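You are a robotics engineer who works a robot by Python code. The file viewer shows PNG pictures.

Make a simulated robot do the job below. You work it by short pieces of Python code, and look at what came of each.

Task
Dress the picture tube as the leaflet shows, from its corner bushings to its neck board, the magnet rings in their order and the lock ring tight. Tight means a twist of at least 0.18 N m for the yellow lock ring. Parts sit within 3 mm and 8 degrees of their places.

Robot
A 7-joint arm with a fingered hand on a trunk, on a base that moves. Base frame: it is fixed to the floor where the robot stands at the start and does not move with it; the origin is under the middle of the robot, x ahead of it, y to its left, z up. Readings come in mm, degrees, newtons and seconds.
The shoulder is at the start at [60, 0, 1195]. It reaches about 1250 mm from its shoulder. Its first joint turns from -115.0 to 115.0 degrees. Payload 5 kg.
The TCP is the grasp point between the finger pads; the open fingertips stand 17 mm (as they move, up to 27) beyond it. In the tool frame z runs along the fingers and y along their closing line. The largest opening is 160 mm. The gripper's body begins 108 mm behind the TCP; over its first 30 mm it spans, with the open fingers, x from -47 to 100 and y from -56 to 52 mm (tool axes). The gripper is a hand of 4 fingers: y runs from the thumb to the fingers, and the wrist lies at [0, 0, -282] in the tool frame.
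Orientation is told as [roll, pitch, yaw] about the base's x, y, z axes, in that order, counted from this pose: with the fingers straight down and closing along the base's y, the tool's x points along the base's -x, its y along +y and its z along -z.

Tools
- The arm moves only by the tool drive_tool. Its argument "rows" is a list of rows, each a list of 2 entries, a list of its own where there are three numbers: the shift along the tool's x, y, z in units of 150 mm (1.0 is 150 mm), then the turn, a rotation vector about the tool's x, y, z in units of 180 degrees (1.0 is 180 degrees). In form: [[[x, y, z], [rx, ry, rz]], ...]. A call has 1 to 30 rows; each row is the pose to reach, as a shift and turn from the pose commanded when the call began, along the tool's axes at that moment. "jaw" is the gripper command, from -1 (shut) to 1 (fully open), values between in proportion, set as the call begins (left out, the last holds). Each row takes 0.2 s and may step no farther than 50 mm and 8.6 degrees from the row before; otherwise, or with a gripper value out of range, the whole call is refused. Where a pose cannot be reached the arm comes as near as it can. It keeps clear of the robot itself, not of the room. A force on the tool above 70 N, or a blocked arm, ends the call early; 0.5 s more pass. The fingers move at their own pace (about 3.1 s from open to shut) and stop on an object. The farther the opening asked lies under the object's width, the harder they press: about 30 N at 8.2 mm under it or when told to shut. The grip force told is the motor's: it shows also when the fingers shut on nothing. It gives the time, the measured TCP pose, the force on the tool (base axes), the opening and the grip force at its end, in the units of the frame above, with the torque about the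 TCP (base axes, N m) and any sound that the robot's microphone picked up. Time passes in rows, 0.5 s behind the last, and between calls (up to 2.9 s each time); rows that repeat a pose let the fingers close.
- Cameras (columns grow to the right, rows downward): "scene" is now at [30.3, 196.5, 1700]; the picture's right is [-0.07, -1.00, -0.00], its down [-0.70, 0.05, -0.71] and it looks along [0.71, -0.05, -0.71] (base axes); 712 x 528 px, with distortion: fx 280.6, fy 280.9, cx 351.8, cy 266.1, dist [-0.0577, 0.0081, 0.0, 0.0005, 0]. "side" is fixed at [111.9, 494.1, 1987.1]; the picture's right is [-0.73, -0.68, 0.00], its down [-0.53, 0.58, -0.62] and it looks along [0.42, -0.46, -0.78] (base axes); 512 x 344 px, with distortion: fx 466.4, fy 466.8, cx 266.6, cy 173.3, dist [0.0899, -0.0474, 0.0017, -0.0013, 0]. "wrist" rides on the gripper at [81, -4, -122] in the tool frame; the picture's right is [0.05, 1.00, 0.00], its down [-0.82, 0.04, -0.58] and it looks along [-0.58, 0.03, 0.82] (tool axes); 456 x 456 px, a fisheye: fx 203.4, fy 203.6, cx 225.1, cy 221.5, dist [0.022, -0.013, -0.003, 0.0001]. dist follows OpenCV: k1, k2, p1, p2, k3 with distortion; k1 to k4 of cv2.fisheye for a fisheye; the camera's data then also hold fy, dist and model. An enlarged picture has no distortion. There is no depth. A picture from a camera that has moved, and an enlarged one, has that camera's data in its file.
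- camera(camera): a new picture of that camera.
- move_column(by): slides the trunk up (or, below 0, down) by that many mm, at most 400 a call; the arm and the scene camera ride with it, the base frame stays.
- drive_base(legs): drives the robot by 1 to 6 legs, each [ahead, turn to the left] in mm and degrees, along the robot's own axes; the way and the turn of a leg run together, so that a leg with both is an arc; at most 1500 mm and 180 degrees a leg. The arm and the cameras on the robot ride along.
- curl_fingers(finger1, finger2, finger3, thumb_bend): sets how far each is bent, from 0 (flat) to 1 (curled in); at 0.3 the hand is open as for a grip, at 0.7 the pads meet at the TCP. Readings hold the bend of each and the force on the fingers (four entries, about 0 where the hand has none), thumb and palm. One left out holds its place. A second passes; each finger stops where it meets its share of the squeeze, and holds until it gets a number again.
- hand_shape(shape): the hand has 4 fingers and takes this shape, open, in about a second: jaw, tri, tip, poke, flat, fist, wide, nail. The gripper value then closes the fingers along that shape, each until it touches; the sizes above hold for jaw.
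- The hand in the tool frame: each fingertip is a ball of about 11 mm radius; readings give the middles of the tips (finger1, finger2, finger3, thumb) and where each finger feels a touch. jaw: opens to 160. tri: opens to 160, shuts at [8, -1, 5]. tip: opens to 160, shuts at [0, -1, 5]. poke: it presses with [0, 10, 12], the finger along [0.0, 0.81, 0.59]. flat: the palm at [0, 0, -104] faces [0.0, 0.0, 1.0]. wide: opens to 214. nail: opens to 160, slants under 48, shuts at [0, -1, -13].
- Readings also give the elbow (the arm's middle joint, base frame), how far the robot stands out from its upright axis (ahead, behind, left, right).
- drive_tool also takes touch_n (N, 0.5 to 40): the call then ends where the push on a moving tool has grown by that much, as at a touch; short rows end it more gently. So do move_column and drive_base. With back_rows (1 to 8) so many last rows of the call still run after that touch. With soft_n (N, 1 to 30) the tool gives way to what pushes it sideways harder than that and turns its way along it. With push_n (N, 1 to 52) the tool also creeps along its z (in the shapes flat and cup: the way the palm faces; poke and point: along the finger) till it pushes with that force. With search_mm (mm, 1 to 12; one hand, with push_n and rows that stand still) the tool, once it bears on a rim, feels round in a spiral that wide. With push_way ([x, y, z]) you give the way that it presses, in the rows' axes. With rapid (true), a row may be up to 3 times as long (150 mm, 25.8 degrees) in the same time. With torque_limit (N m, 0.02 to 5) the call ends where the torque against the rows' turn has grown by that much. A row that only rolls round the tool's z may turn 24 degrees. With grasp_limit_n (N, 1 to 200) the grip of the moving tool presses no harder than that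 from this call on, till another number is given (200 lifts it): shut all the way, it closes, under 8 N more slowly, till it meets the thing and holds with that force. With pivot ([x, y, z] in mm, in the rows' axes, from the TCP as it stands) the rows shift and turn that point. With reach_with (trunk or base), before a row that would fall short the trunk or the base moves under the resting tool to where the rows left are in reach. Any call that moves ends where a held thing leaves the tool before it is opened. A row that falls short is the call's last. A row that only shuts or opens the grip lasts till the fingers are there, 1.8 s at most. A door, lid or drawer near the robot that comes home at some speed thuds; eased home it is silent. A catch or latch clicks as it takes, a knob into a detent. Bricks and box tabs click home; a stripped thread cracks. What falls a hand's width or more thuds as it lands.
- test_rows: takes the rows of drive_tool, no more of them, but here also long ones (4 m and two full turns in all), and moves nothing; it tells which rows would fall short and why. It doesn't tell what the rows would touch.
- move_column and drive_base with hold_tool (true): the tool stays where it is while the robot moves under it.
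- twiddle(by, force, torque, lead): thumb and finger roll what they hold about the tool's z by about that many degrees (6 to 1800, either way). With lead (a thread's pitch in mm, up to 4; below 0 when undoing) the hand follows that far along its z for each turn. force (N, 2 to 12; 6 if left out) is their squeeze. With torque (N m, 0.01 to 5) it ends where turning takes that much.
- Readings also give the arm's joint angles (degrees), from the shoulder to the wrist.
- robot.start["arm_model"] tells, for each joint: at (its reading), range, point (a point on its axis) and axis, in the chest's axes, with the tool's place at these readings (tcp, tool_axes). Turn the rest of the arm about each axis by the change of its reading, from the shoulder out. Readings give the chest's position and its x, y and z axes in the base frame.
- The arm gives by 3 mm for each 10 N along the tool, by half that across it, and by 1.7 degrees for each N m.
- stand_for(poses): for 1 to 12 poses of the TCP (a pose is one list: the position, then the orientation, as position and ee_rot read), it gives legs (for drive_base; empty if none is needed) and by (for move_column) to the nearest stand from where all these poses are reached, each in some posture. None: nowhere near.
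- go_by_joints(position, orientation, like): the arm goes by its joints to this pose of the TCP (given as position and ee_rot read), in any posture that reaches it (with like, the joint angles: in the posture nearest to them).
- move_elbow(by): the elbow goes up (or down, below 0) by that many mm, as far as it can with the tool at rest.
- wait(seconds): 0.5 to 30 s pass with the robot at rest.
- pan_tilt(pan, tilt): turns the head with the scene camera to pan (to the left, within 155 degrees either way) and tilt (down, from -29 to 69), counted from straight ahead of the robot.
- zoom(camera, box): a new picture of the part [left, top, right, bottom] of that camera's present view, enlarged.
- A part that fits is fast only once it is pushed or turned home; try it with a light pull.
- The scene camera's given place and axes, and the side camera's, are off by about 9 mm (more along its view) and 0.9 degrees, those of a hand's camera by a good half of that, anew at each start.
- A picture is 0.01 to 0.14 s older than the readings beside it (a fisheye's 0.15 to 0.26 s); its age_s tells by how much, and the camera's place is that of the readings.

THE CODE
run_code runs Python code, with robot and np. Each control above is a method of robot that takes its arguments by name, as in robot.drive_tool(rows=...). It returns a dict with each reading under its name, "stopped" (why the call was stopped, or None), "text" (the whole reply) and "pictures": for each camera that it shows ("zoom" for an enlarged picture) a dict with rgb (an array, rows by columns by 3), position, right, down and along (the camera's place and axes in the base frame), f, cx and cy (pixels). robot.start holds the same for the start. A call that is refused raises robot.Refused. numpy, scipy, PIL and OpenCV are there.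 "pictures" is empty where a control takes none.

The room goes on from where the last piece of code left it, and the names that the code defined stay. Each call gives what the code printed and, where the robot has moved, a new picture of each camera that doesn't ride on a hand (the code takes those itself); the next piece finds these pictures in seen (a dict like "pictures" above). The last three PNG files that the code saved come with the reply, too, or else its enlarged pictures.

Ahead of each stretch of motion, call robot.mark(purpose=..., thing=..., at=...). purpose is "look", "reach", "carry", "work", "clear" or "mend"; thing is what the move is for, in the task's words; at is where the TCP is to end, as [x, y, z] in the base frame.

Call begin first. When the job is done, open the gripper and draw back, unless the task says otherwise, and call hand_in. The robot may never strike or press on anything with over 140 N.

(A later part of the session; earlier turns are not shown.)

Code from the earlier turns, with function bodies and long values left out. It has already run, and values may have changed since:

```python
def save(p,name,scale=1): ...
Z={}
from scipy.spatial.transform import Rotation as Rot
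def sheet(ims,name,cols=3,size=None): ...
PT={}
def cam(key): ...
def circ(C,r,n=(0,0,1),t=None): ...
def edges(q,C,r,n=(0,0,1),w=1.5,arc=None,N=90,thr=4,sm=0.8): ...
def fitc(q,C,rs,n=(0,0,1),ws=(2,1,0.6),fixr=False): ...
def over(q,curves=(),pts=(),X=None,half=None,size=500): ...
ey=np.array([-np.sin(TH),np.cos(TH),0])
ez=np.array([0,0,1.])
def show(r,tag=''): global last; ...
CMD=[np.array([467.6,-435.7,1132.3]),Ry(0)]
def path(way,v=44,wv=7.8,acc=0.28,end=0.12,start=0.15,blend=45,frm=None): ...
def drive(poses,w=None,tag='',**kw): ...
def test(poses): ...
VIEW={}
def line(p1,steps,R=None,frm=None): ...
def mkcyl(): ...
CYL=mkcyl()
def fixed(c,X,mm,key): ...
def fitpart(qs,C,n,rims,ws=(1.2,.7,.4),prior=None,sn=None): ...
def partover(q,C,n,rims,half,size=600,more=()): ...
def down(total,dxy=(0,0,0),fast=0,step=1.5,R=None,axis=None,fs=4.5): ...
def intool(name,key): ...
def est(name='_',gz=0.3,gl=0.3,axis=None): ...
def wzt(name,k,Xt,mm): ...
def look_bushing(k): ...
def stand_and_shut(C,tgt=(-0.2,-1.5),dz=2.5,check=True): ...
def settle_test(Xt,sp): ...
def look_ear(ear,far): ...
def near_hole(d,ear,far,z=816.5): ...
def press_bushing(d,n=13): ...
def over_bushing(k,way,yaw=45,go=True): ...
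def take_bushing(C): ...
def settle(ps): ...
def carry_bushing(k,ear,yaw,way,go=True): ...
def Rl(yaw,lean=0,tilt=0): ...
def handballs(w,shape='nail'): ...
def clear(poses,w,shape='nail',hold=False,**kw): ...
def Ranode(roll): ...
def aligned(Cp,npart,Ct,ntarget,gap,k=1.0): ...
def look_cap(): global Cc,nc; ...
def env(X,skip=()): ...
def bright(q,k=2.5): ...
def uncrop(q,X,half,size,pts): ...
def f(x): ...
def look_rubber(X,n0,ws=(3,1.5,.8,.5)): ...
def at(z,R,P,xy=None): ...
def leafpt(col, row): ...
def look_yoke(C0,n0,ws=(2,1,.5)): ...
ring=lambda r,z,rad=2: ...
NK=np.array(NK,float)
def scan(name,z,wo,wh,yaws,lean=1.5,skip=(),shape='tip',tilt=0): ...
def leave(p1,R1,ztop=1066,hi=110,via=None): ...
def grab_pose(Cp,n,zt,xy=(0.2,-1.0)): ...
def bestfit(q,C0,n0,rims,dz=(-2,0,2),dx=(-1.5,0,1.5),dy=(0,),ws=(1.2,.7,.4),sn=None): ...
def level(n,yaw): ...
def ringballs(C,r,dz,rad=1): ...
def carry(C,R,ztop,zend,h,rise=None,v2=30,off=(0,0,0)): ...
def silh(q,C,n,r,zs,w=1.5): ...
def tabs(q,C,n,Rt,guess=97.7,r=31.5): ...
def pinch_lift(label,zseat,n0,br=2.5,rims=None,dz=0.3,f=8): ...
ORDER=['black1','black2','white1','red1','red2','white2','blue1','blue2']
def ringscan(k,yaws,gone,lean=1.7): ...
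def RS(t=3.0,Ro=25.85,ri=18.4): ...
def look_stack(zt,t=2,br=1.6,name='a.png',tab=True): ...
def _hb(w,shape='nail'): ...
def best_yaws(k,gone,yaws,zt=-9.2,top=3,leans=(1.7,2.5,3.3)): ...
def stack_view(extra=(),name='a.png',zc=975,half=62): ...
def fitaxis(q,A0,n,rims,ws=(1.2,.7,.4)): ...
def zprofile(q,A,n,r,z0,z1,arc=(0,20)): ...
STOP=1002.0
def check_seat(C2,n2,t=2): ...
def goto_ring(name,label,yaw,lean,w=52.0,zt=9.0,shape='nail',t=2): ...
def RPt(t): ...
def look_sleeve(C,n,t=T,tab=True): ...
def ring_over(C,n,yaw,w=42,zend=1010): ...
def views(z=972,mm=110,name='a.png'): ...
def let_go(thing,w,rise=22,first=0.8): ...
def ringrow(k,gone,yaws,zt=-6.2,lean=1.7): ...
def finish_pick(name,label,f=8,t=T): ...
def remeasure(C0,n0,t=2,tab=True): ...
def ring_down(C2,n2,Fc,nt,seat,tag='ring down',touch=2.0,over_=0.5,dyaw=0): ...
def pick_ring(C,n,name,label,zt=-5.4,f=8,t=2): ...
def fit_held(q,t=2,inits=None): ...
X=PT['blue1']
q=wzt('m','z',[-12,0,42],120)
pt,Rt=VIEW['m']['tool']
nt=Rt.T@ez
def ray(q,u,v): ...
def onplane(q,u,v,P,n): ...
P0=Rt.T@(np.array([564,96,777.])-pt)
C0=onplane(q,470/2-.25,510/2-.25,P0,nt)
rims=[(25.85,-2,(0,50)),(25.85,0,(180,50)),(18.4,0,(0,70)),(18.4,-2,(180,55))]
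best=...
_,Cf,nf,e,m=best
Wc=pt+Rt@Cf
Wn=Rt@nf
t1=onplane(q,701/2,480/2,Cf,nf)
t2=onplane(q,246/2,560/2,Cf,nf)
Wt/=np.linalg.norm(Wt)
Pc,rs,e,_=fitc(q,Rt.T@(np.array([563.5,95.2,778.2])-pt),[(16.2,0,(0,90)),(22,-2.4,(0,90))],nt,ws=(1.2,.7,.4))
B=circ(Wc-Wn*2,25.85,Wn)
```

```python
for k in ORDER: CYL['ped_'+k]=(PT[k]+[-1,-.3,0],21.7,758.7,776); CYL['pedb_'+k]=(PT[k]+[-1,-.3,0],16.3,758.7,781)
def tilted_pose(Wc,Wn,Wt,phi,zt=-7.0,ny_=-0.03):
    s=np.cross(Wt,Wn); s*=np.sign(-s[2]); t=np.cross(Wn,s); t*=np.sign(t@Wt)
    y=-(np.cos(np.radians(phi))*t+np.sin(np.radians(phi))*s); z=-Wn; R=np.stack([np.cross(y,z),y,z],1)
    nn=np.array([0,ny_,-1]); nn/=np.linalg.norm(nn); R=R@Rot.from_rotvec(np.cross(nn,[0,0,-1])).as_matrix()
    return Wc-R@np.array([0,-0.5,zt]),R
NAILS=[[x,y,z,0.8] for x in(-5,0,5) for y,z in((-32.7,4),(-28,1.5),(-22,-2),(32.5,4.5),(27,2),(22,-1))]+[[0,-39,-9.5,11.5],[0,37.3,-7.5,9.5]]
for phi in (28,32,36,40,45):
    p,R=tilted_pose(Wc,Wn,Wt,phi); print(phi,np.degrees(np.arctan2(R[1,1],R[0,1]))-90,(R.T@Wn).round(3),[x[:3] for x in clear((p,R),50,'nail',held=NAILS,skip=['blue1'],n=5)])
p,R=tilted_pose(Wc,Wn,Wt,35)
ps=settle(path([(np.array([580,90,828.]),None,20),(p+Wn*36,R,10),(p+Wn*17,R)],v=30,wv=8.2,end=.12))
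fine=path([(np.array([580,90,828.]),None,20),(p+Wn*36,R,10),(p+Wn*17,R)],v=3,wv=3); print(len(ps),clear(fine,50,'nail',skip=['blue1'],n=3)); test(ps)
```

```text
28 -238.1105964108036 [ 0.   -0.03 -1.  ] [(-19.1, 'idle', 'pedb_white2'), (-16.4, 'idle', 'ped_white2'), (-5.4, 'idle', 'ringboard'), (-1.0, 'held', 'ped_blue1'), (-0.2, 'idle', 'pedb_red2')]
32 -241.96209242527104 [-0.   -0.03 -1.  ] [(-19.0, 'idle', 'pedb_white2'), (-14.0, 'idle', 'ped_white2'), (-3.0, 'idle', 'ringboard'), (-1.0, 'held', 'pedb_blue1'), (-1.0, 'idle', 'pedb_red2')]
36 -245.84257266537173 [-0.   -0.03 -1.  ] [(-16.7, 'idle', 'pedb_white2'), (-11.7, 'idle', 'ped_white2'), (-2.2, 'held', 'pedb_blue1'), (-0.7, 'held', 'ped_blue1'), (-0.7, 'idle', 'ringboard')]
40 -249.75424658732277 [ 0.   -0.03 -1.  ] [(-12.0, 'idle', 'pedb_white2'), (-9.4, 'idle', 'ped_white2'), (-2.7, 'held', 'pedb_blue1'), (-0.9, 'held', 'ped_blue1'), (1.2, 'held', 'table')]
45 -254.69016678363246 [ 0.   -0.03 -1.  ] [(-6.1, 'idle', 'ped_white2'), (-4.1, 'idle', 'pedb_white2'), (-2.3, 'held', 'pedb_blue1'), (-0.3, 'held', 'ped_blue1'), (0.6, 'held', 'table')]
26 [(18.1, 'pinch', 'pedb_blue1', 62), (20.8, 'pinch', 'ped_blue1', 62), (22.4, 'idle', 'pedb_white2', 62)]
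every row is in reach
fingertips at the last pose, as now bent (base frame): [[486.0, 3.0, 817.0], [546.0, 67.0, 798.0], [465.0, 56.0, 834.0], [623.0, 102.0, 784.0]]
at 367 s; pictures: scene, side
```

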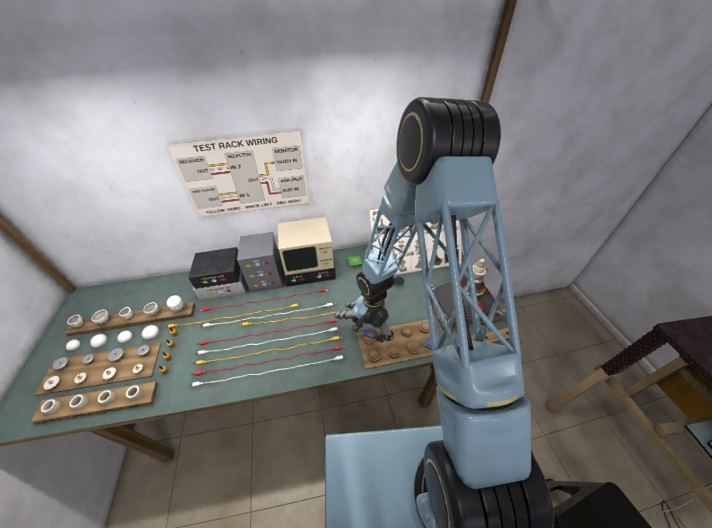

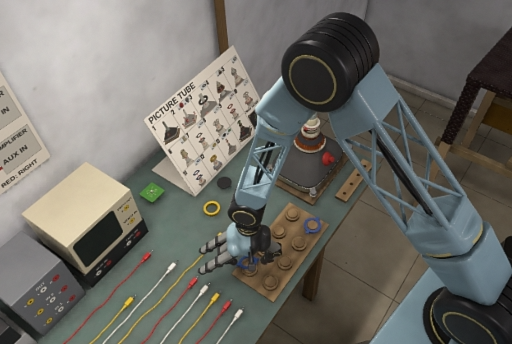

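```python
p,R=tilted_pose(Wc,Wn,Wt,32)
print(clear((p,R),50,'nail',skip=['blue1'],n=4))
way=[(np.array([578,90,826.]),None,20),(p+Wn*34,R,10),(p+Wn*17,R)]
ps=settle(path(way,v=30,wv=8.2,end=.12)); test(ps)
robot.mark(purpose='mend',thing='first blue magnet ring',at=p.round().tolist())
r=drive(ps,w=54,tag='over tilted ring')
pt,Rt=est('m'); Ct=Rt.T@(Wc-pt); q=wzt('m','z',Ct,110)
RB2=[(25.85,-2.2,(0,30)),(25.85,0,(180,30)),(18.4,0,(0,80)),(18.4,-2.2,(180,50)),(25.85,0,(130,12)),(25.85,0,(-140,12)),(25.85,-2.2,(-45,12)),(25.85,-2.2,(45,12))]
Cm,nm=bestfit(q,Ct,Rt.T@Wn,RB2,dy=(-1.5,0,1.5),dz=(-1.5,0,1.5)); print('exp',Ct,'world',pt+Rt@Cm,Rt@nm)
partover(bright(q,1.4),Cm,nm,RB2[:4],54,900).save('b.png')
```

```text
[(4.7, 'idle', 'pedb_white2', 0), (5.6, 'pinch', 'ped_blue1', 0), (5.6, 'pinch', 'pedb_blue1', 0), (8.7, 'pinch', 'ringboard', 0)]
every row is in reach
fingertips at the last pose, as now bent (base frame): [[490.0, -2.0, 815.0], [547.0, 65.0, 797.0], [466.0, 50.0, 833.0], [622.0, 104.0, 785.0]]
over tilted ring t 371.8 pos [582.5, 84.0, 788.5] rot [9.8, -17.3, 114.8] F [-0.6, -0.1, 0.0] T [0.0, -0.01, -0.01] w 54.1 gf 0.1 ff [0.0, 0.1, 0.0, 0.0, 0.0, 0.0] stop None
    joints allow a turn about the tool's z of: [360.0, -20.0]
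   read-cmd [-0.3  0.2  0.2] [ 0.08  0.09 -0.32] tips [0.1, 37.8, -7.6] [0.4, -38.4, -9.2] q [40.8, 73.9, 58.1, 110.6, -60.2, 54.7, -156.9] chest [0.0, 1.7, 1197.4]
   meas [582.89  83.71 787.42] meas-cmd [ 0.13 -0.13 -0.87] [-0.04  0.08 -0.29] -> cmd [582.8   83.8  788.03]
fit [ 3.24 -1.32  9.63] [-0.015  0.028 -0.999] res 0.072 found 0.69
exp [-0.2841  0.127   9.4964] world [582.6254  83.3836 777.4933] [ 0.2462 -0.1902  0.9504]
at 372 s; pictures: scene, side, b.png
```

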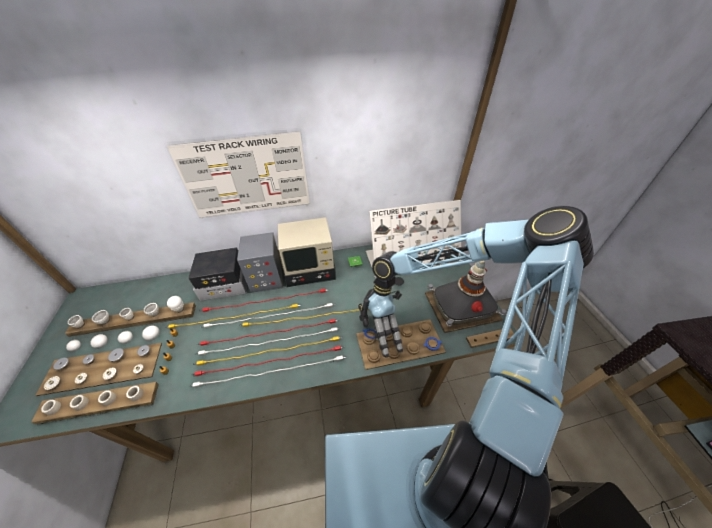

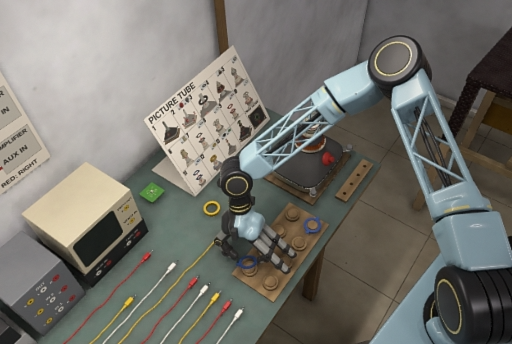

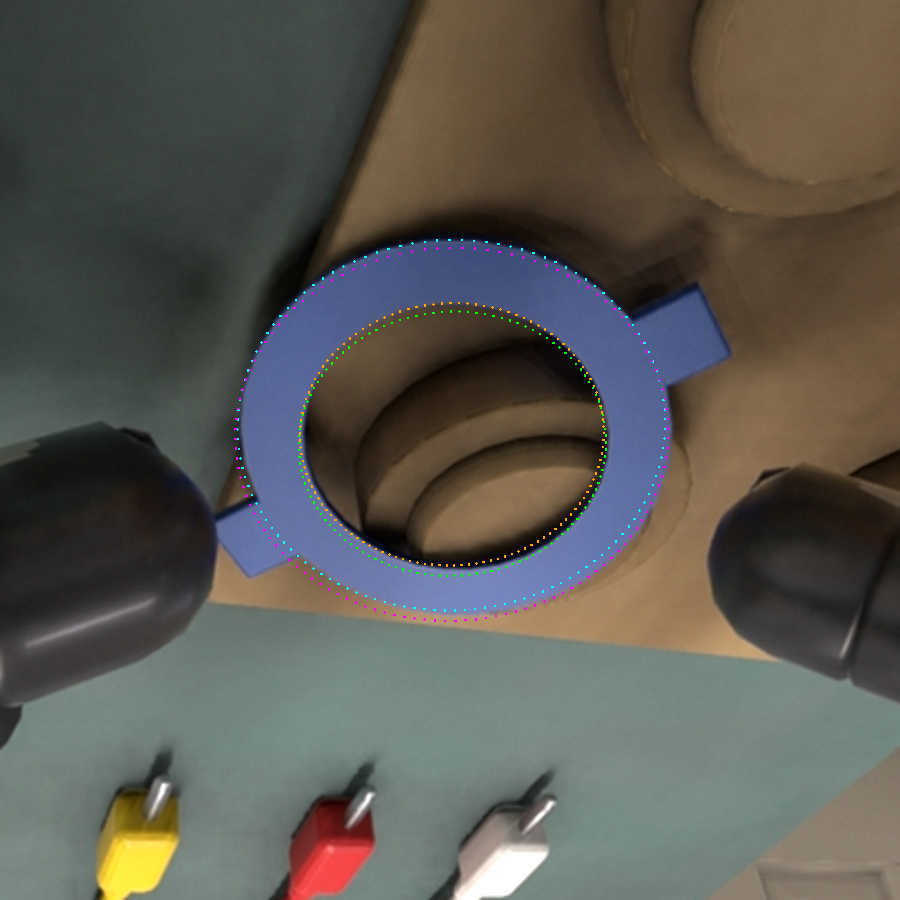

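```python
print([l for l in last['text'].split('\n') if 'elbow' in l or 'chest' in l])
RB3=[(25.85,0,(0,35)),(25.85,0,(180,35)),(18.4,0,None),(25.85,0,(90,15)),(25.85,0,(-90,15)),(25.85,0,(140,10)),(25.85,0,(-140,10))]
Cm,nm=bestfit(q,[3.5,-0.8,11],[0,-.03,-1],RB3,dy=(-1,0,1),dz=(-2,0,2),dx=(-1.5,0,1.5),ws=(1.2,.7,.4,.3)); print('world',pt+Rt@Cm,Rt@nm)
partover(bright(q,1.4),Cm,nm,RB3[:3],54,900).save('b.png')
fixed('side',Wc,110,'d_b'); fixed('scene',Wc,110,'s_b'); W2=pt+Rt@Cm
sheet([over(bright(cam(k),1.6),[circ(W2+[.85,.15,0],25.85,Rt@nm),circ(W2+[.85,.15,0],18.4,Rt@nm)],[],Wc,45,700) for k in('d_b','s_b')],'c.png')
```

```text
['elbow: [449.7, -289.1, 1315.5]', 'chest position: [0.0, 1.7, 1197.4]', 'chest axes: [[1.0, 0.0, -0.0001], [0.0, 1.0, 0.0001], [0.0001, -0.0001, 1.0]]']
fit [ 3.5  -1.02 10.91] [-0.004 -0.029 -1.   ] res 0.029 found 0.99
world [582.1152  83.2622 776.2617] [ 0.3011 -0.1736  0.9377]
at 372 s; pictures: b.png, c.png
```

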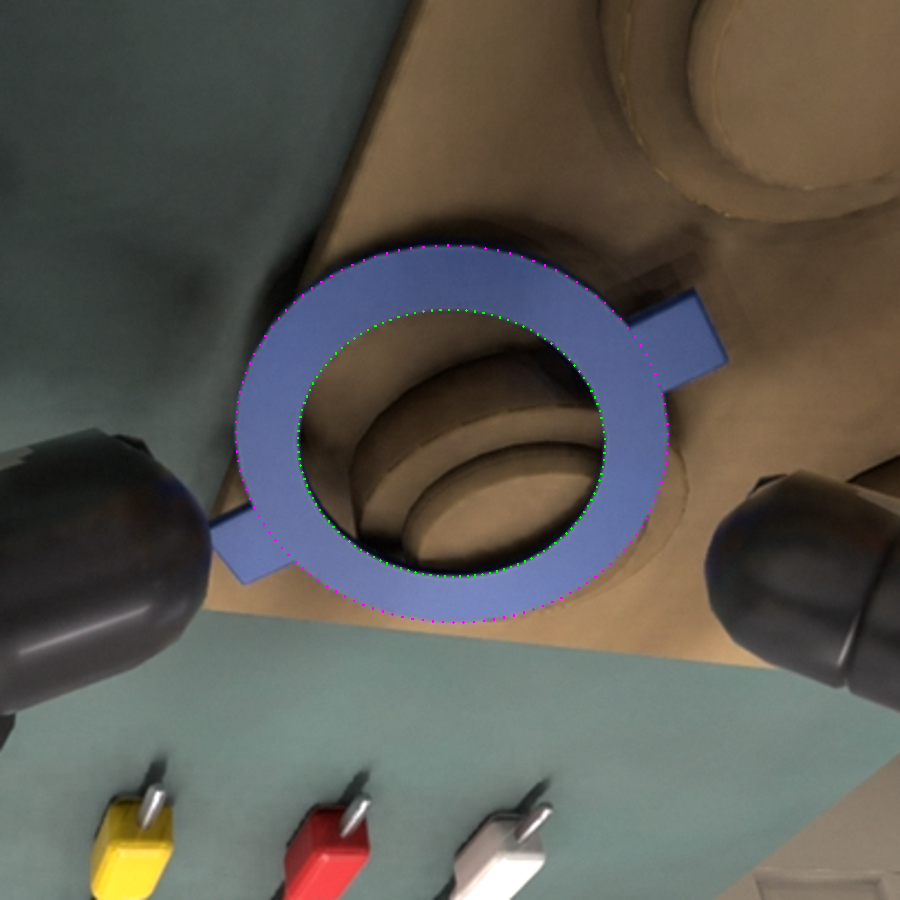

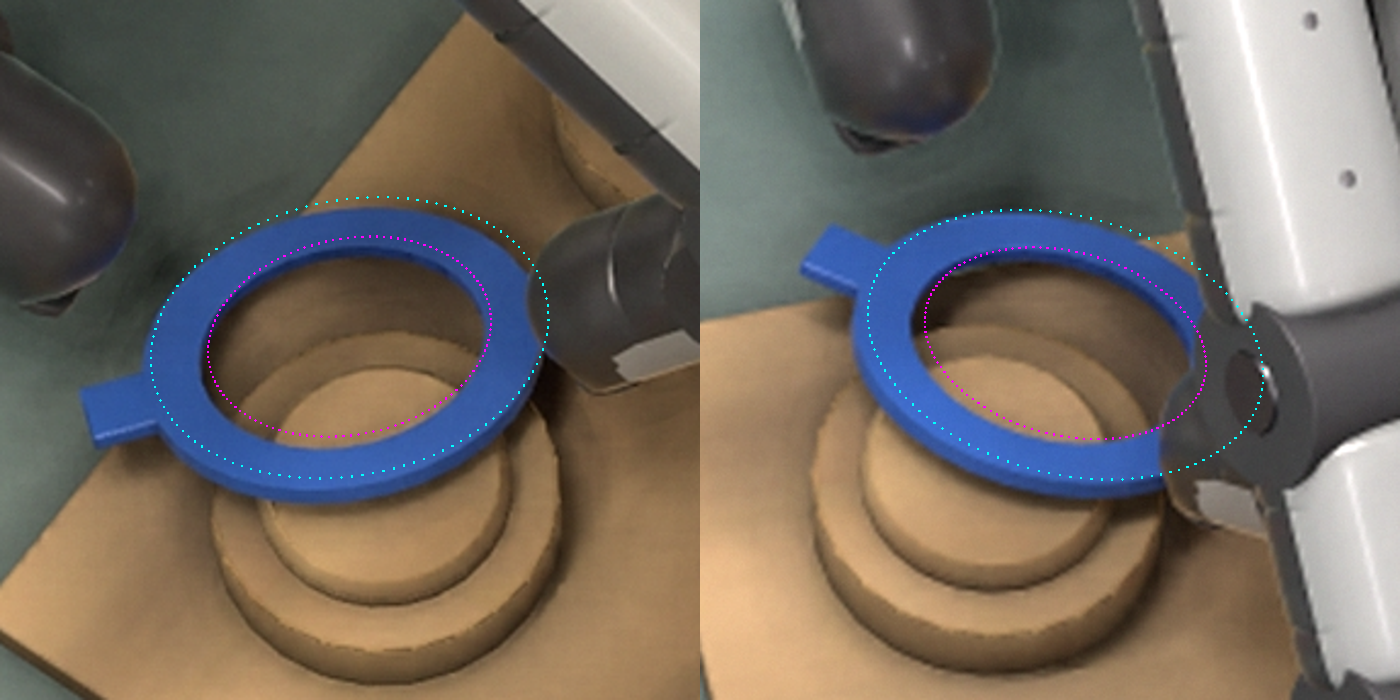

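```python
dt=Cm-np.array([0,-0.3,-7.2]); ax=-nm; da=dt@ax; lat=dt-ax*da; p0=CMD[0].copy()
ss=np.cumsum([2,4,5,4,2,1]); ss=ss/ss[-1]
r=drive([(p0+CMD[1]@(lat*min(1,.55*(i+1))+ax*da*s),CMD[1]) for i,s in enumerate(ss)],tag='down to ring',touch_n=2)
pt,Rt=est('m',gz=1 if r['stopped'] else .3,axis=CMD[1][:,2]); q=wzt('m','z',[0,-1,-7],110)
C2,n2=bestfit(q,[0,-0.3,-7],nm,RB3[:3]+RB3[5:],dy=(-1,0,1),dz=(-1,1,3),ws=(1.2,.7,.4,.3))
partover(bright(q,1.4),C2,n2,RB3[:3],54,900).save('b.png')
fixed('side',Wc,130,'d_b'); fixed('scene',Wc,130,'s_b'); sheet([bright(Z['d_b'],1.6),bright(Z['s_b'],1.6)],'c.png',size=750)
```

```text
down to ring t 373.6 pos [581.1, 85.9, 773.5] rot [9.8, -17.1, 114.8] F [0.1, 0.1, 0.9] T [0.01, -0.03, -0.06] w 54.1 gf 0.1 ff [0.0, 0.0, 0.0, 0.0, 0.6, 0.1] stop stopped in row 6: the force on the tool changed by as much as was asked; the commanded pose now lies on the row's line, as far along as the tool got
    touch: [-, -, -, [8.3, -35.2, 4.8]]
    joints allow a turn about the tool's z of: [360.0, -20.0]
    stopped in row 6: the force on the tool changed by as much as was asked; the commanded pose now lies on the row's line, as far along as the tool got
   read-cmd [1.3 1.3 3.7] [-0.1  -0.01 -0.26] tips [0.1, 37.8, -7.6] [-0.1, -40.4, -9.3] q [40.4, 74.8, 56.8, 110.4, -61.3, 53.5, -156.7] chest [0.0, 1.7, 1197.4]
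   meas [581.31  84.7  771.65] meas-cmd [1.48 0.13 1.82] [-0.1  -0.02 -0.2 ] -> cmd [580.68  84.33 771.76]
fit [-1.14 -0.53 -4.94] [-0.004 -0.033 -0.999] res 0.024 found 0.99
at 374 s; pictures: scene, side, b.png, c.png
```

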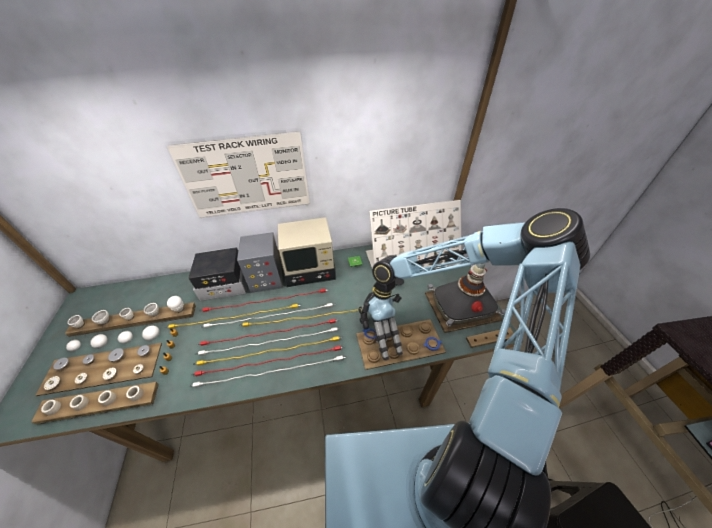

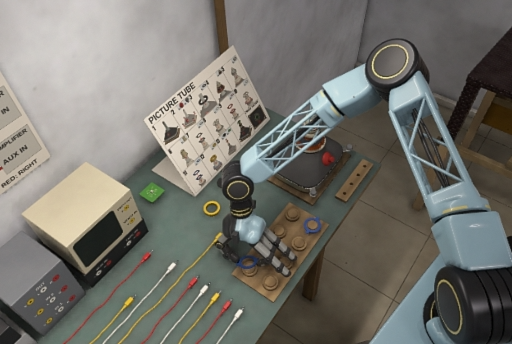

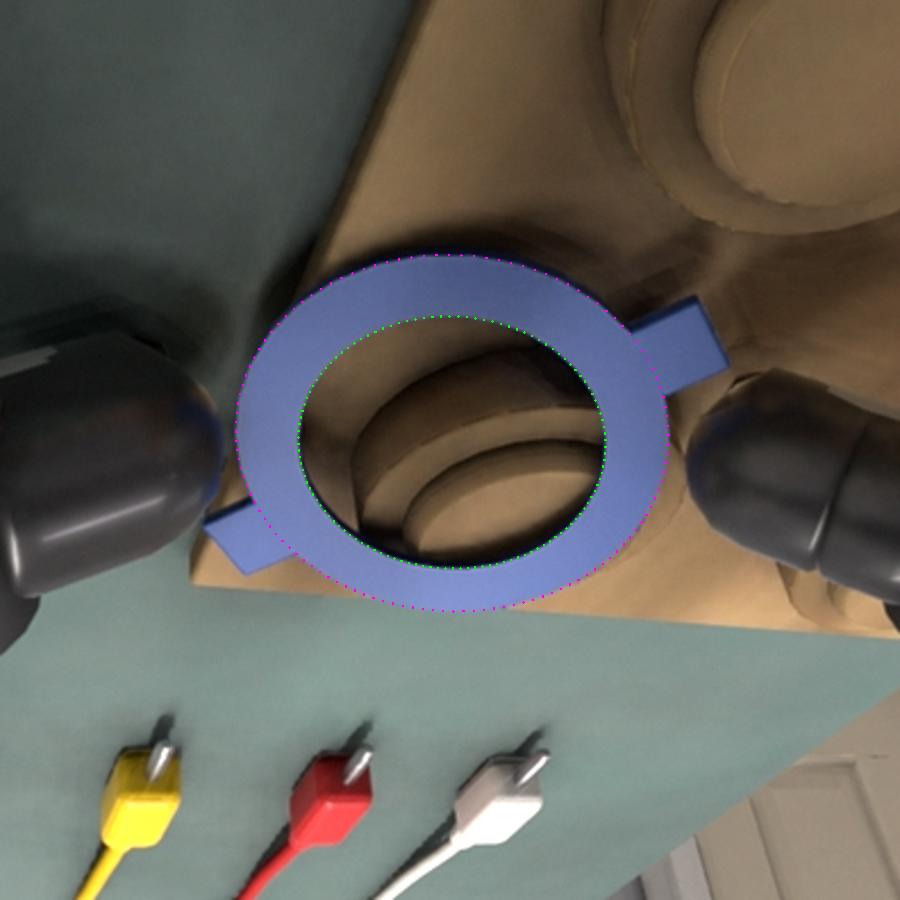

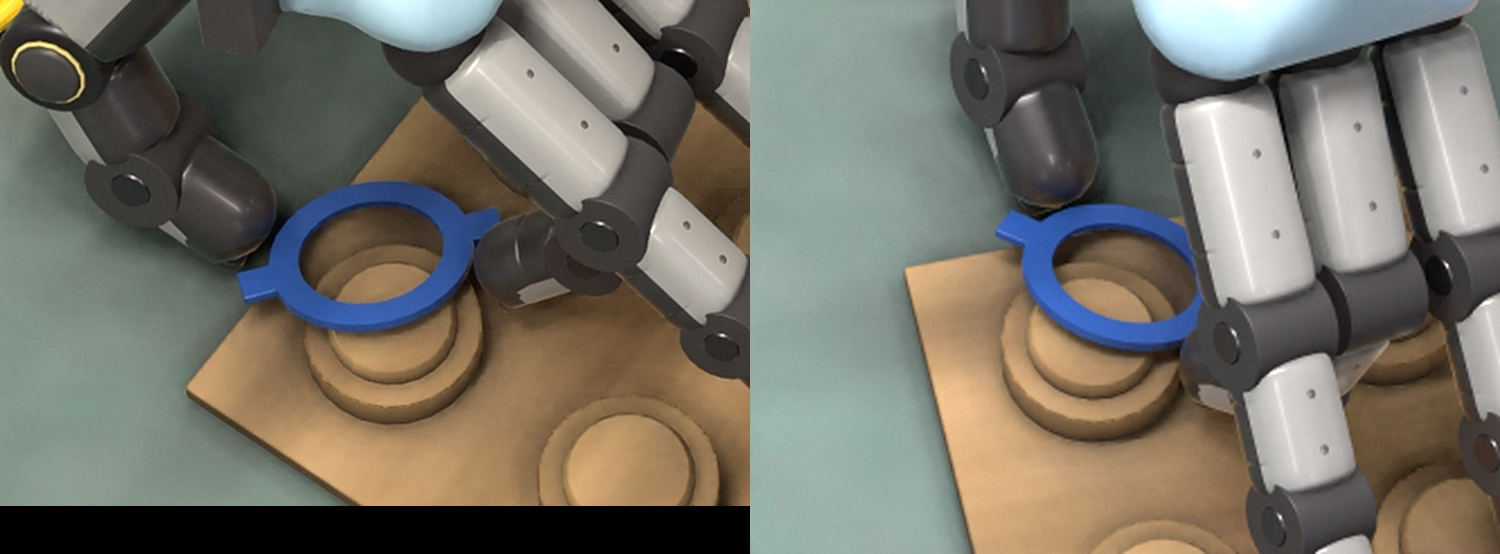

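```python
r=drive(line(CMD[0]+CMD[1]@np.array([-1.0,0,0.5]),[1,1]),tag='centre')
r=drive([(CMD[0].copy(),CMD[1])],tag='pinch',jaw=-1,grasp_limit_n=8)
robot.mark(purpose='carry',thing='first blue magnet ring',at=[687,-306,977])
r=drive(settle(line(CMD[0]-CMD[1][:,2]*22,[4,8,7,3])),tag='lift')
pt,Rt=est('m'); q=wzt('m','z',[0,-1,-6],100)
Cb,nb,m=fit_held(q,2.2,inits=(([0,-1.5,-4],[0,.03,-1]),([0,-1.5,-6],[0,-.05,-1]),([0,0,-4],[0,.05,-1])))
over(bright(q,3),[],[],np.array([2,24,-3.]),16,700).save('b.png')
```

```text
centre t 374.2 pos [578.7, 86.1, 773.6] rot [9.8, -17.1, 114.8] F [0.4, 0.0, 1.2] T [0.0, -0.01, -0.06] w 54.1 gf 0.1 ff [0.0, 0.1, 0.1, 0.0, 0.7, 0.1] stop None
    touch: [-, -, -, [8.0, -34.7, 5.1]]
    joints allow a turn about the tool's z of: [360.0, -20.0]
   read-cmd [-1.4  0.8  2. ] [-0.08 -0.01 -0.22] tips [0.1, 37.8, -7.6] [-0.1, -40.4, -9.3] q [40.3, 74.7, 56.8, 110.5, -61.3, 53.4, -156.5] chest [0.0, 1.7, 1197.4]
pinch t 375.3 pos [578.8, 86.0, 774.1] rot [9.8, -17.1, 114.8] F [-1.0, -0.4, 2.0] T [-0.01, -0.04, -0.03] w 44.6 gf 5.2 ff [0.0, 2.6, 0.0, 0.0, 2.6, 0.0] stop None
    mean force: [-0.27, -0.13, 0.84]
    touch: [-, [0.3, 23.5, -5.9], -, [-0.8, -28.7, -1.8]]
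    joints allow a turn about the tool's z of: [360.0, -20.0]
   read-cmd [-1.3  0.7  2.5] [-0.08 -0.01 -0.22] tips [0.0, 30.4, -12.2] [0.2, -35.6, -12.4] q [40.3, 74.7, 56.9, 110.5, -61.2, 53.5, -156.6] chest [-0.1, 1.7, 1197.4]
lift t 376.8 pos [585.7, 81.6, 793.4] rot [9.8, -17.1, 114.8] F [-0.5, 0.7, -0.4] T [-0.03, -0.01, -0.02] w 43.7 gf 4.5 ff [0.0, 5.1, 0.1, 0.0, 5.5, 0.0] stop None
    touch: [-, [-0.7, 24.7, -3.3], -, [-2.0, -28.5, -2.8]]
    joints allow a turn about the tool's z of: [360.0, -20.0]
   read-cmd [-0.5  0.5  1.1] [-0.08 -0.01 -0.22] tips [0.0, 30.4, -12.2] [-0.1, -34.4, -12.7] q [41.0, 73.3, 58.2, 110.4, -59.5, 54.9, -157.7] chest [0.0, 1.7, 1197.4]
   meas [586.53  80.61 792.78] meas-cmd [ 0.31 -0.47  0.47] [-0.09  0.02 -0.18] -> cmd [586.32  80.94 792.45]
held [-0.66 -1.78 -4.14] [ 0.01   0.003 -1.   ] res 0.049 found 0.80
at 377 s; pictures: scene, side, a.png, b.png
```

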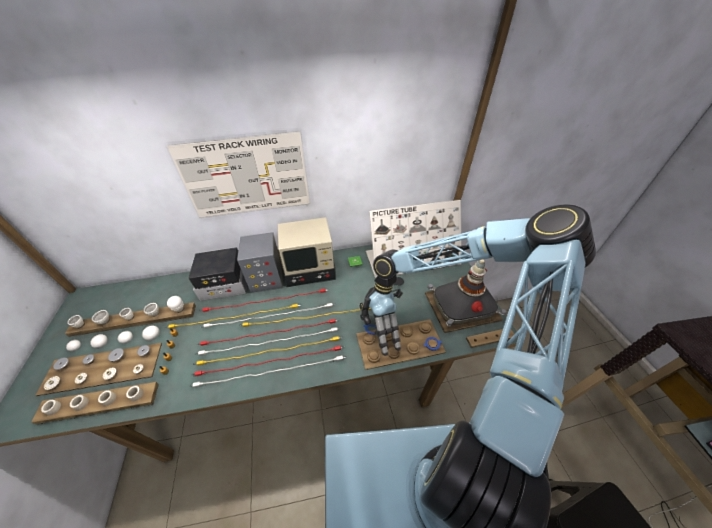

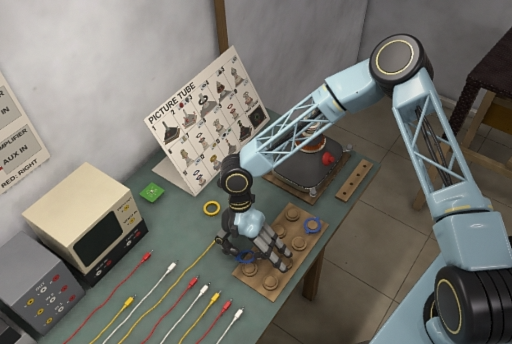

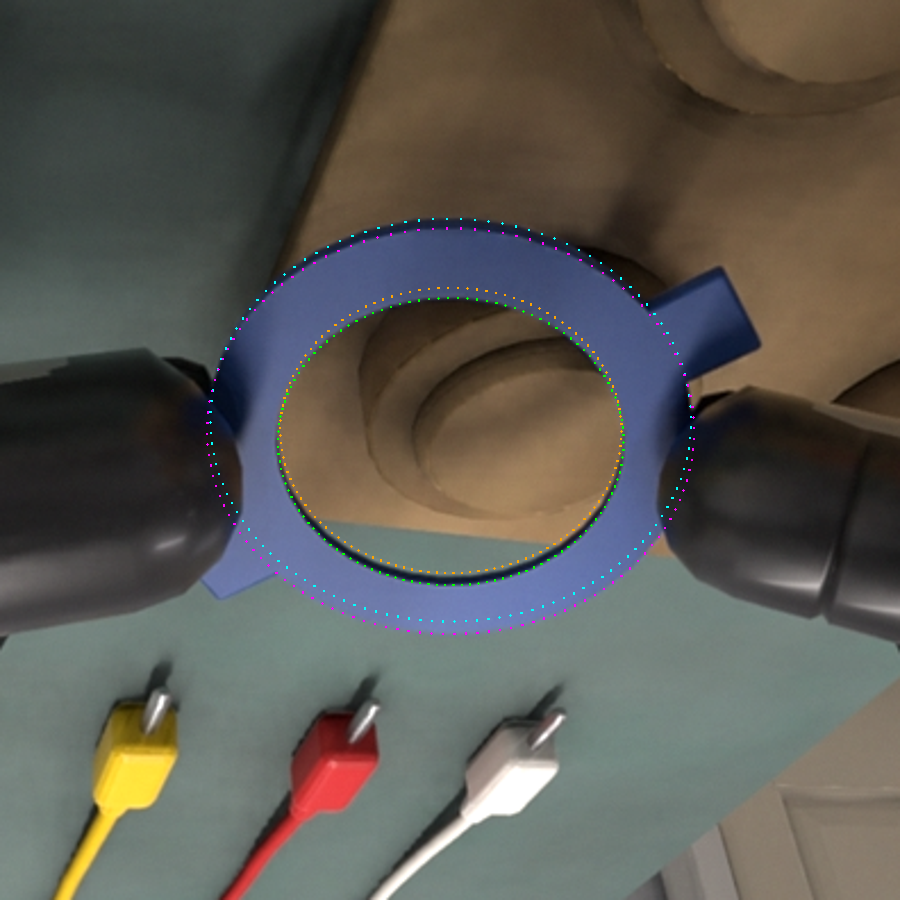

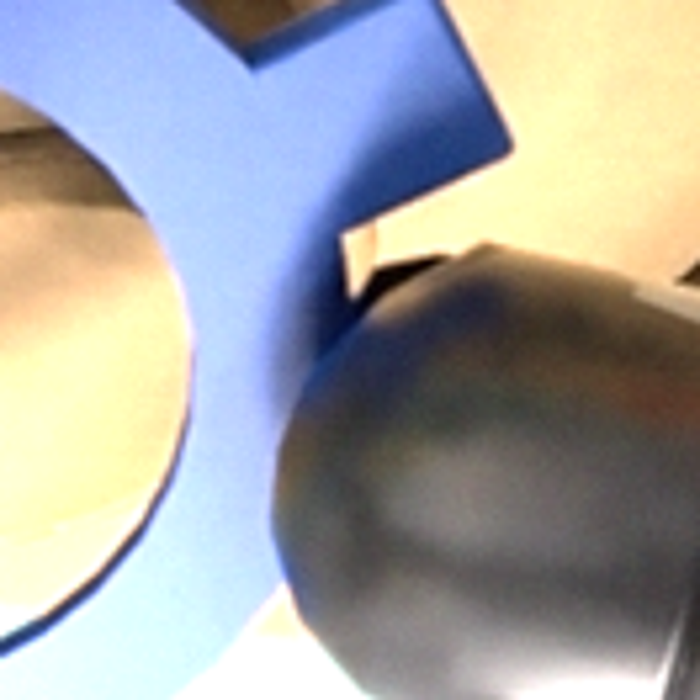

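```python
r=show(robot.wait(seconds=2),'wait')
pt,Rt=est('m',gz=0,gl=0); q=wzt('m','z',[0,-1,-6],100)
Cb2,nb2=bestfit(q,Cb,nb,RS(2.2),dy=(-1,0,1),dz=(-.7,0,.7),dx=(-.7,0,.7),ws=(.7,.4,.3)); partover(bright(q,1.3),Cb2,nb2,RS(2.2)[:4],48,900).save('a.png')
Rl_=level(nb2,-25); print('tabs if yaw -25:',tabs(q,Cb2,nb2,Rl_))
```

```text
wait t 378.8 pos [585.7, 81.6, 793.2] rot [9.8, -17.1, 114.8] F [0.8, -0.2, -0.1] T [0.01, -0.01, 0.04] w 39.5 gf 5.3 ff [0.0, 5.9, 0.0, 0.0, 6.9, 0.0] stop None
    mean force: [-0.16, -0.02, 0.01]
    touch: [-, [0.1, 25.0, -1.8], -, [-3.0, -27.0, -3.8]]
   meas [586.57  80.56 792.64] meas-cmd [ 0.25 -0.37  0.2 ] [-0.07  0.02 -0.15] -> cmd [586.32  80.94 792.45]
fit [-0.49 -1.19 -4.69] [ 0.002  0.027 -1.   ] res 0.037 found 0.83
tabs if yaw -25: [97.4 97.4]
at 379 s; pictures: scene, side, a.png
```

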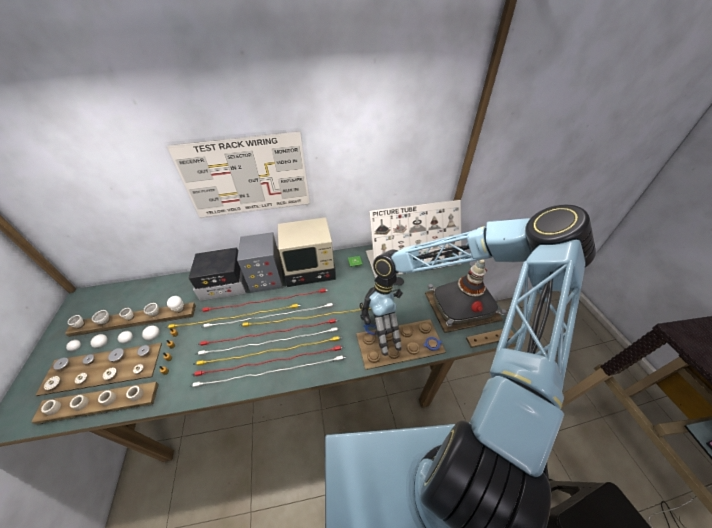

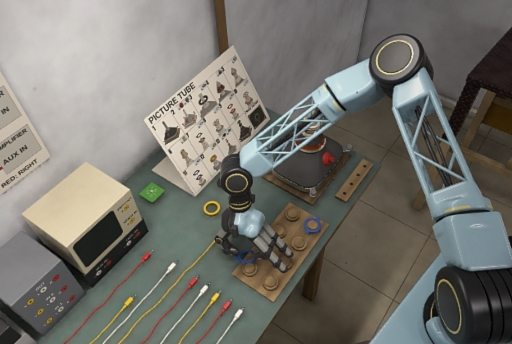

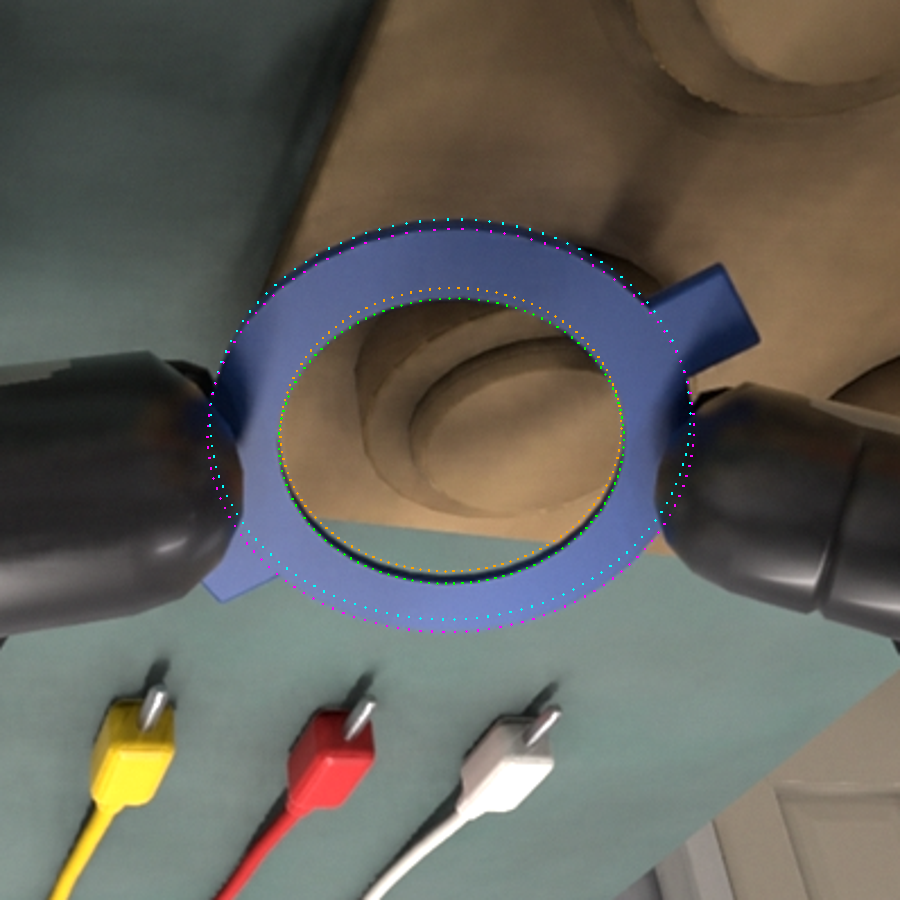

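```python
Cb,nb=Cb2,nb2
r=ring_over(Cb,nb,-24.7,w=40)
pt,Rt=est('m'); q=wzt('m','z',[0,-1,10],130)
C2,n2,Fc,nt=remeasure(Cb,nb,t=2.2)
```

```text
30 [(3.9, 'held', 'neck', 99), (6.4, 'pinch', 'neck', 101), (6.8, 'held', 'seat_sleeve', 101), (9.5, 'idle', 'pedb_white2', 0), (10.4, 'pinch', 'seat_sleeve', 101), (11.0, 'held', 'spigot', 96)]
ring over sleeve t 384.9 pos [686.1, -305.7, 1005.7] rot [1.3, 0.1, -24.7] F [-0.3, 0.5, 0.0] T [0.02, 0.02, 0.01] w 39.5 gf 5.3 ff [0.0, 6.6, 0.0, 0.0, 6.5, 0.1] stop None
    touch: [-, [0.1, 24.6, -2.1], -, [-1.8, -26.3, -3.6]]
    joints allow a turn about the tool's z of: [310.0, -120.0]
   read-cmd [-1.3 -0.3  0.4] [-0.26  0.08 -0.  ] tips [-0.4, 29.7, -10.8] [-0.2, -35.0, -13.8] q [53.1, 42.5, 38.1, 96.8, -30.3, 51.6, -68.6] chest [0.0, 1.6, 1197.1]
   meas [ 685.94 -306.09 1005.  ] meas-cmd [-1.46 -0.72 -0.34] [-0.3   0.04  0.11] -> cmd [ 686.96 -305.59 1005.24]
fit [-0.71 -1.21 -4.37] [ 0.001  0.029 -1.   ] res 0.033 found 0.93
pose offset [-0.46  0.81  0.02] ring top z 1009.5
picture offset [-0.1   0.42  0.01] ring top z 1010.1
tabs [98.4 97.4] tilt 0.4
at 385 s; pictures: scene, side, b.png
```

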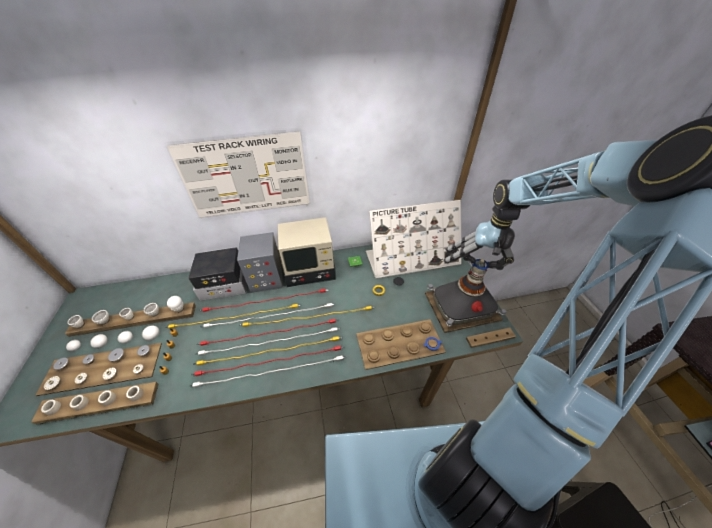

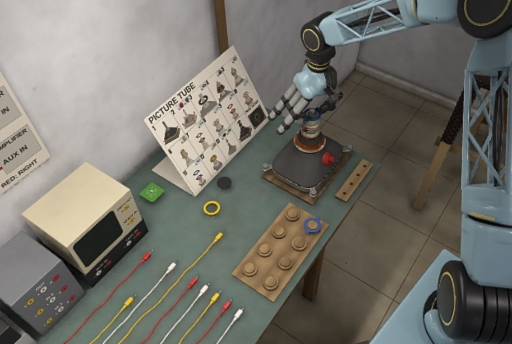

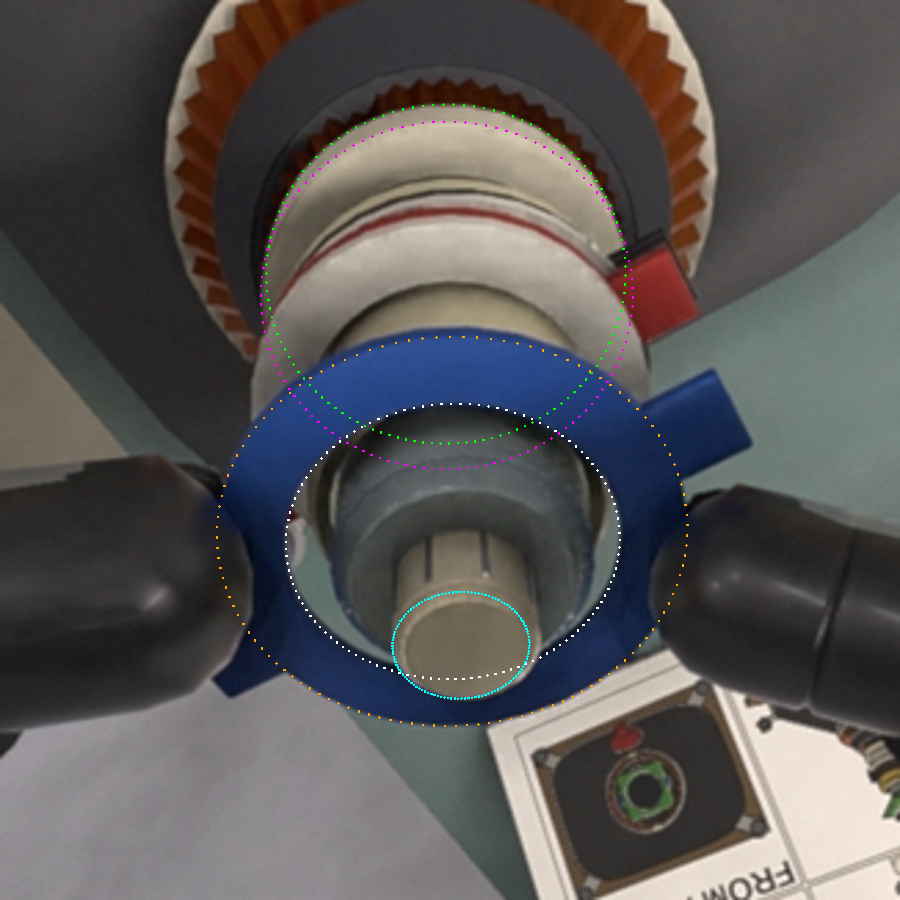

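```python
left=ring_down(C2,n2,Fc+[0,0.3,0],nt,981.4-STOP)
assert left<10
r=let_go('first blue magnet ring',58,first=0.3); est('m'); views(name='c.png',z=976)
CYL['seat_rings']=(NK,26.2,963,982)
for s in (1,-1): CYL['seat_tab%d'%s]=(NK+s*ey*30,6,963,982)
for k in list(CYL):
    if k.startswith('blue1'): CYL.pop(k)
for lean in (0,-1): ringrow('blue2',[],range(-72,-23,4),zt=-5.6,lean=lean)
```

```text
ring down t 387.7 pos [688.3, -304.0, 978.0] rot [1.9, 0.2, -24.6] F [0.5, -0.9, -0.4] T [-0.02, 0.02, -0.01] w 39.5 gf 4.8 ff [0.0, 6.7, 0.1, 0.1, 6.6, 0.0] stop None
    touch: [-, [-0.2, 25.4, -2.7], -, [-2.1, -27.2, -3.9]]
    joints allow a turn about the tool's z of: [310.0, -130.0]
   read-cmd [0.8 0.9 1.8] [-0.02  0.01  0.08] tips [-0.4, 29.7, -10.8] [-0.2, -35.0, -13.8] q [52.9, 44.9, 37.8, 97.0, -32.0, 49.6, -67.5] chest [0.1, 1.6, 1197.2]
   meas [ 687.46 -305.03  976.36] meas-cmd [-0.06 -0.16  0.21] [-0.06  0.06  0.1 ] -> cmd [ 687.51 -304.92  976.21]
went 29.0 of 28.7
let go t 390.5 pos [686.9, -305.1, 999.2] rot [1.9, 0.2, -24.6] F [0.0, 0.3, -0.5] T [-0.02, 0.02, 0.01] w 57.6 gf 0.1 ff [0.1, 0.0, 0.0, 0.1, 0.1, 0.0] stop None
    joints allow a turn about the tool's z of: [310.0, -120.0]
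   read-cmd [-0.6 -0.2  1. ] [-0.   -0.    0.06] tips [-0.2, 39.9, -4.0] [0.5, -42.0, -6.9] q [53.5, 43.4, 38.6, 96.6, -30.8, 51.4, -68.3] chest [0.0, 1.6, 1197.2]
   meas [ 687.66 -305.7   998.88] meas-cmd [ 0.16 -0.78  0.67] [-0.05  0.03  0.1 ] -> cmd [ 687.55 -305.16  998.41]
blue2 -72 [(2.9, 'fingers', 'pedb_white1'), (4.3, 'fingers', 'ped_white1')] | relaxed (43.6, 'idle', 'tubeboard')
blue2 -68 [(3.6, 'fingers', 'pedb_white1'), (5.0, 'fingers', 'ped_white1')] | relaxed (50.4, 'idle', 'tubeboard')
blue2 -64 [(5.0, 'fingers', 'pedb_white1'), (6.1, 'fingers', 'ped_white1')] | relaxed (57.3, 'idle', 'tubeboard')
blue2 -60 [(3.7, 'idle', 'ped_red1'), (5.7, 'idle', 'pedb_red1')] | relaxed (62.5, 'idle', 'seat_earNL')
blue2 -56 [(1.0, 'idle', 'ped_red1'), (1.7, 'idle', 'pedb_red1')] | relaxed (67.2, 'idle', 'seat_earNL')
blue2 -52 [(-0.5, 'idle', 'pedb_red1'), (-0.1, 'idle', 'ped_red1')] | relaxed (71.8, 'idle', 'seat_earNL')
blue2 -48 [(-0.6, 'idle', 'pedb_red1'), (-0.1, 'idle', 'ped_red1')] | relaxed (74.7, 'pinch', 'tubeboard')
blue2 -44 [(0.8, 'idle', 'ped_red1'), (1.4, 'idle', 'pedb_red1')] | relaxed (72.5, 'pinch', 'tubeboard')
blue2 -40 [(3.3, 'idle', 'ped_red1'), (5.2, 'idle', 'pedb_red1')] | relaxed (70.3, 'pinch', 'tubeboard')
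blue2 -36 [(7.0, 'idle', 'ped_red1'), (8.0, 'idle', 'ped_black1')] | relaxed (68.1, 'pinch', 'tubeboard')
blue2 -32 [(3.0, 'idle', 'ped_red1'), (4.7, 'idle', 'pedb_red1')] | relaxed (65.7, 'fingers', 'earNL')
blue2 -28 [(0.7, 'idle', 'ped_red1'), (1.1, 'idle', 'pedb_red1')] | relaxed (62.7, 'fingers', 'earNL')
blue2 -24 [(-0.7, 'idle', 'pedb_red1'), (-0.2, 'idle', 'ped_red1')] | relaxed (59.6, 'fingers', 'earNL')
blue2 -72 [(1.9, 'fingers', 'pedb_white1'), (3.5, 'fingers', 'ped_white1')] | relaxed (43.5, 'idle', 'tubeboard')
blue2 -68 [(2.6, 'fingers', 'pedb_white1'), (4.3, 'fingers', 'ped_white1')] | relaxed (50.3, 'idle', 'tubeboard')
blue2 -64 [(4.1, 'fingers', 'pedb_white1'), (5.4, 'fingers', 'ped_white1')] | relaxed (57.2, 'idle', 'tubeboard')
blue2 -60 [(2.4, 'idle', 'ped_red1'), (4.4, 'idle', 'pedb_red1')] | relaxed (62.8, 'idle', 'seat_earNL')
blue2 -56 [(-0.7, 'idle', 'ped_red1'), (1.1, 'idle', 'pedb_red1')] | relaxed (67.6, 'idle', 'seat_earNL')
blue2 -52 [(-2.0, 'idle', 'ped_red1'), (-1.3, 'idle', 'pedb_red1')] | relaxed (72.2, 'idle', 'seat_earNL')
blue2 -48 [(-2.1, 'idle', 'ped_red1'), (-1.4, 'idle', 'pedb_red1')] | relaxed (74.8, 'pinch', 'tubeboard')
blue2 -44 [(-0.9, 'idle', 'ped_red1'), (0.7, 'idle', 'pedb_red1')] | relaxed (72.6, 'pinch', 'tubeboard')
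blue2 -40 [(1.9, 'idle', 'ped_red1'), (4.7, 'idle', 'pedb_red1')] | relaxed (70.5, 'pinch', 'tubeboard')
blue2 -36 [(5.9, 'idle', 'ped_red1'), (6.8, 'idle', 'ped_black1')] | relaxed (68.3, 'pinch', 'tubeboard')
blue2 -32 [(1.6, 'idle', 'ped_red1'), (4.2, 'idle', 'pedb_red1')] | relaxed (65.5, 'fingers', 'earNL')
blue2 -28 [(-1.1, 'idle', 'ped_red1'), (0.4, 'idle', 'pedb_red1')] | relaxed (62.5, 'fingers', 'earNL')
blue2 -24 [(-2.1, 'idle', 'ped_red1'), (-1.5, 'idle', 'pedb_red1')] | relaxed (59.5, 'fingers', 'earNL')
at 391 s; pictures: scene, side, c.png
```

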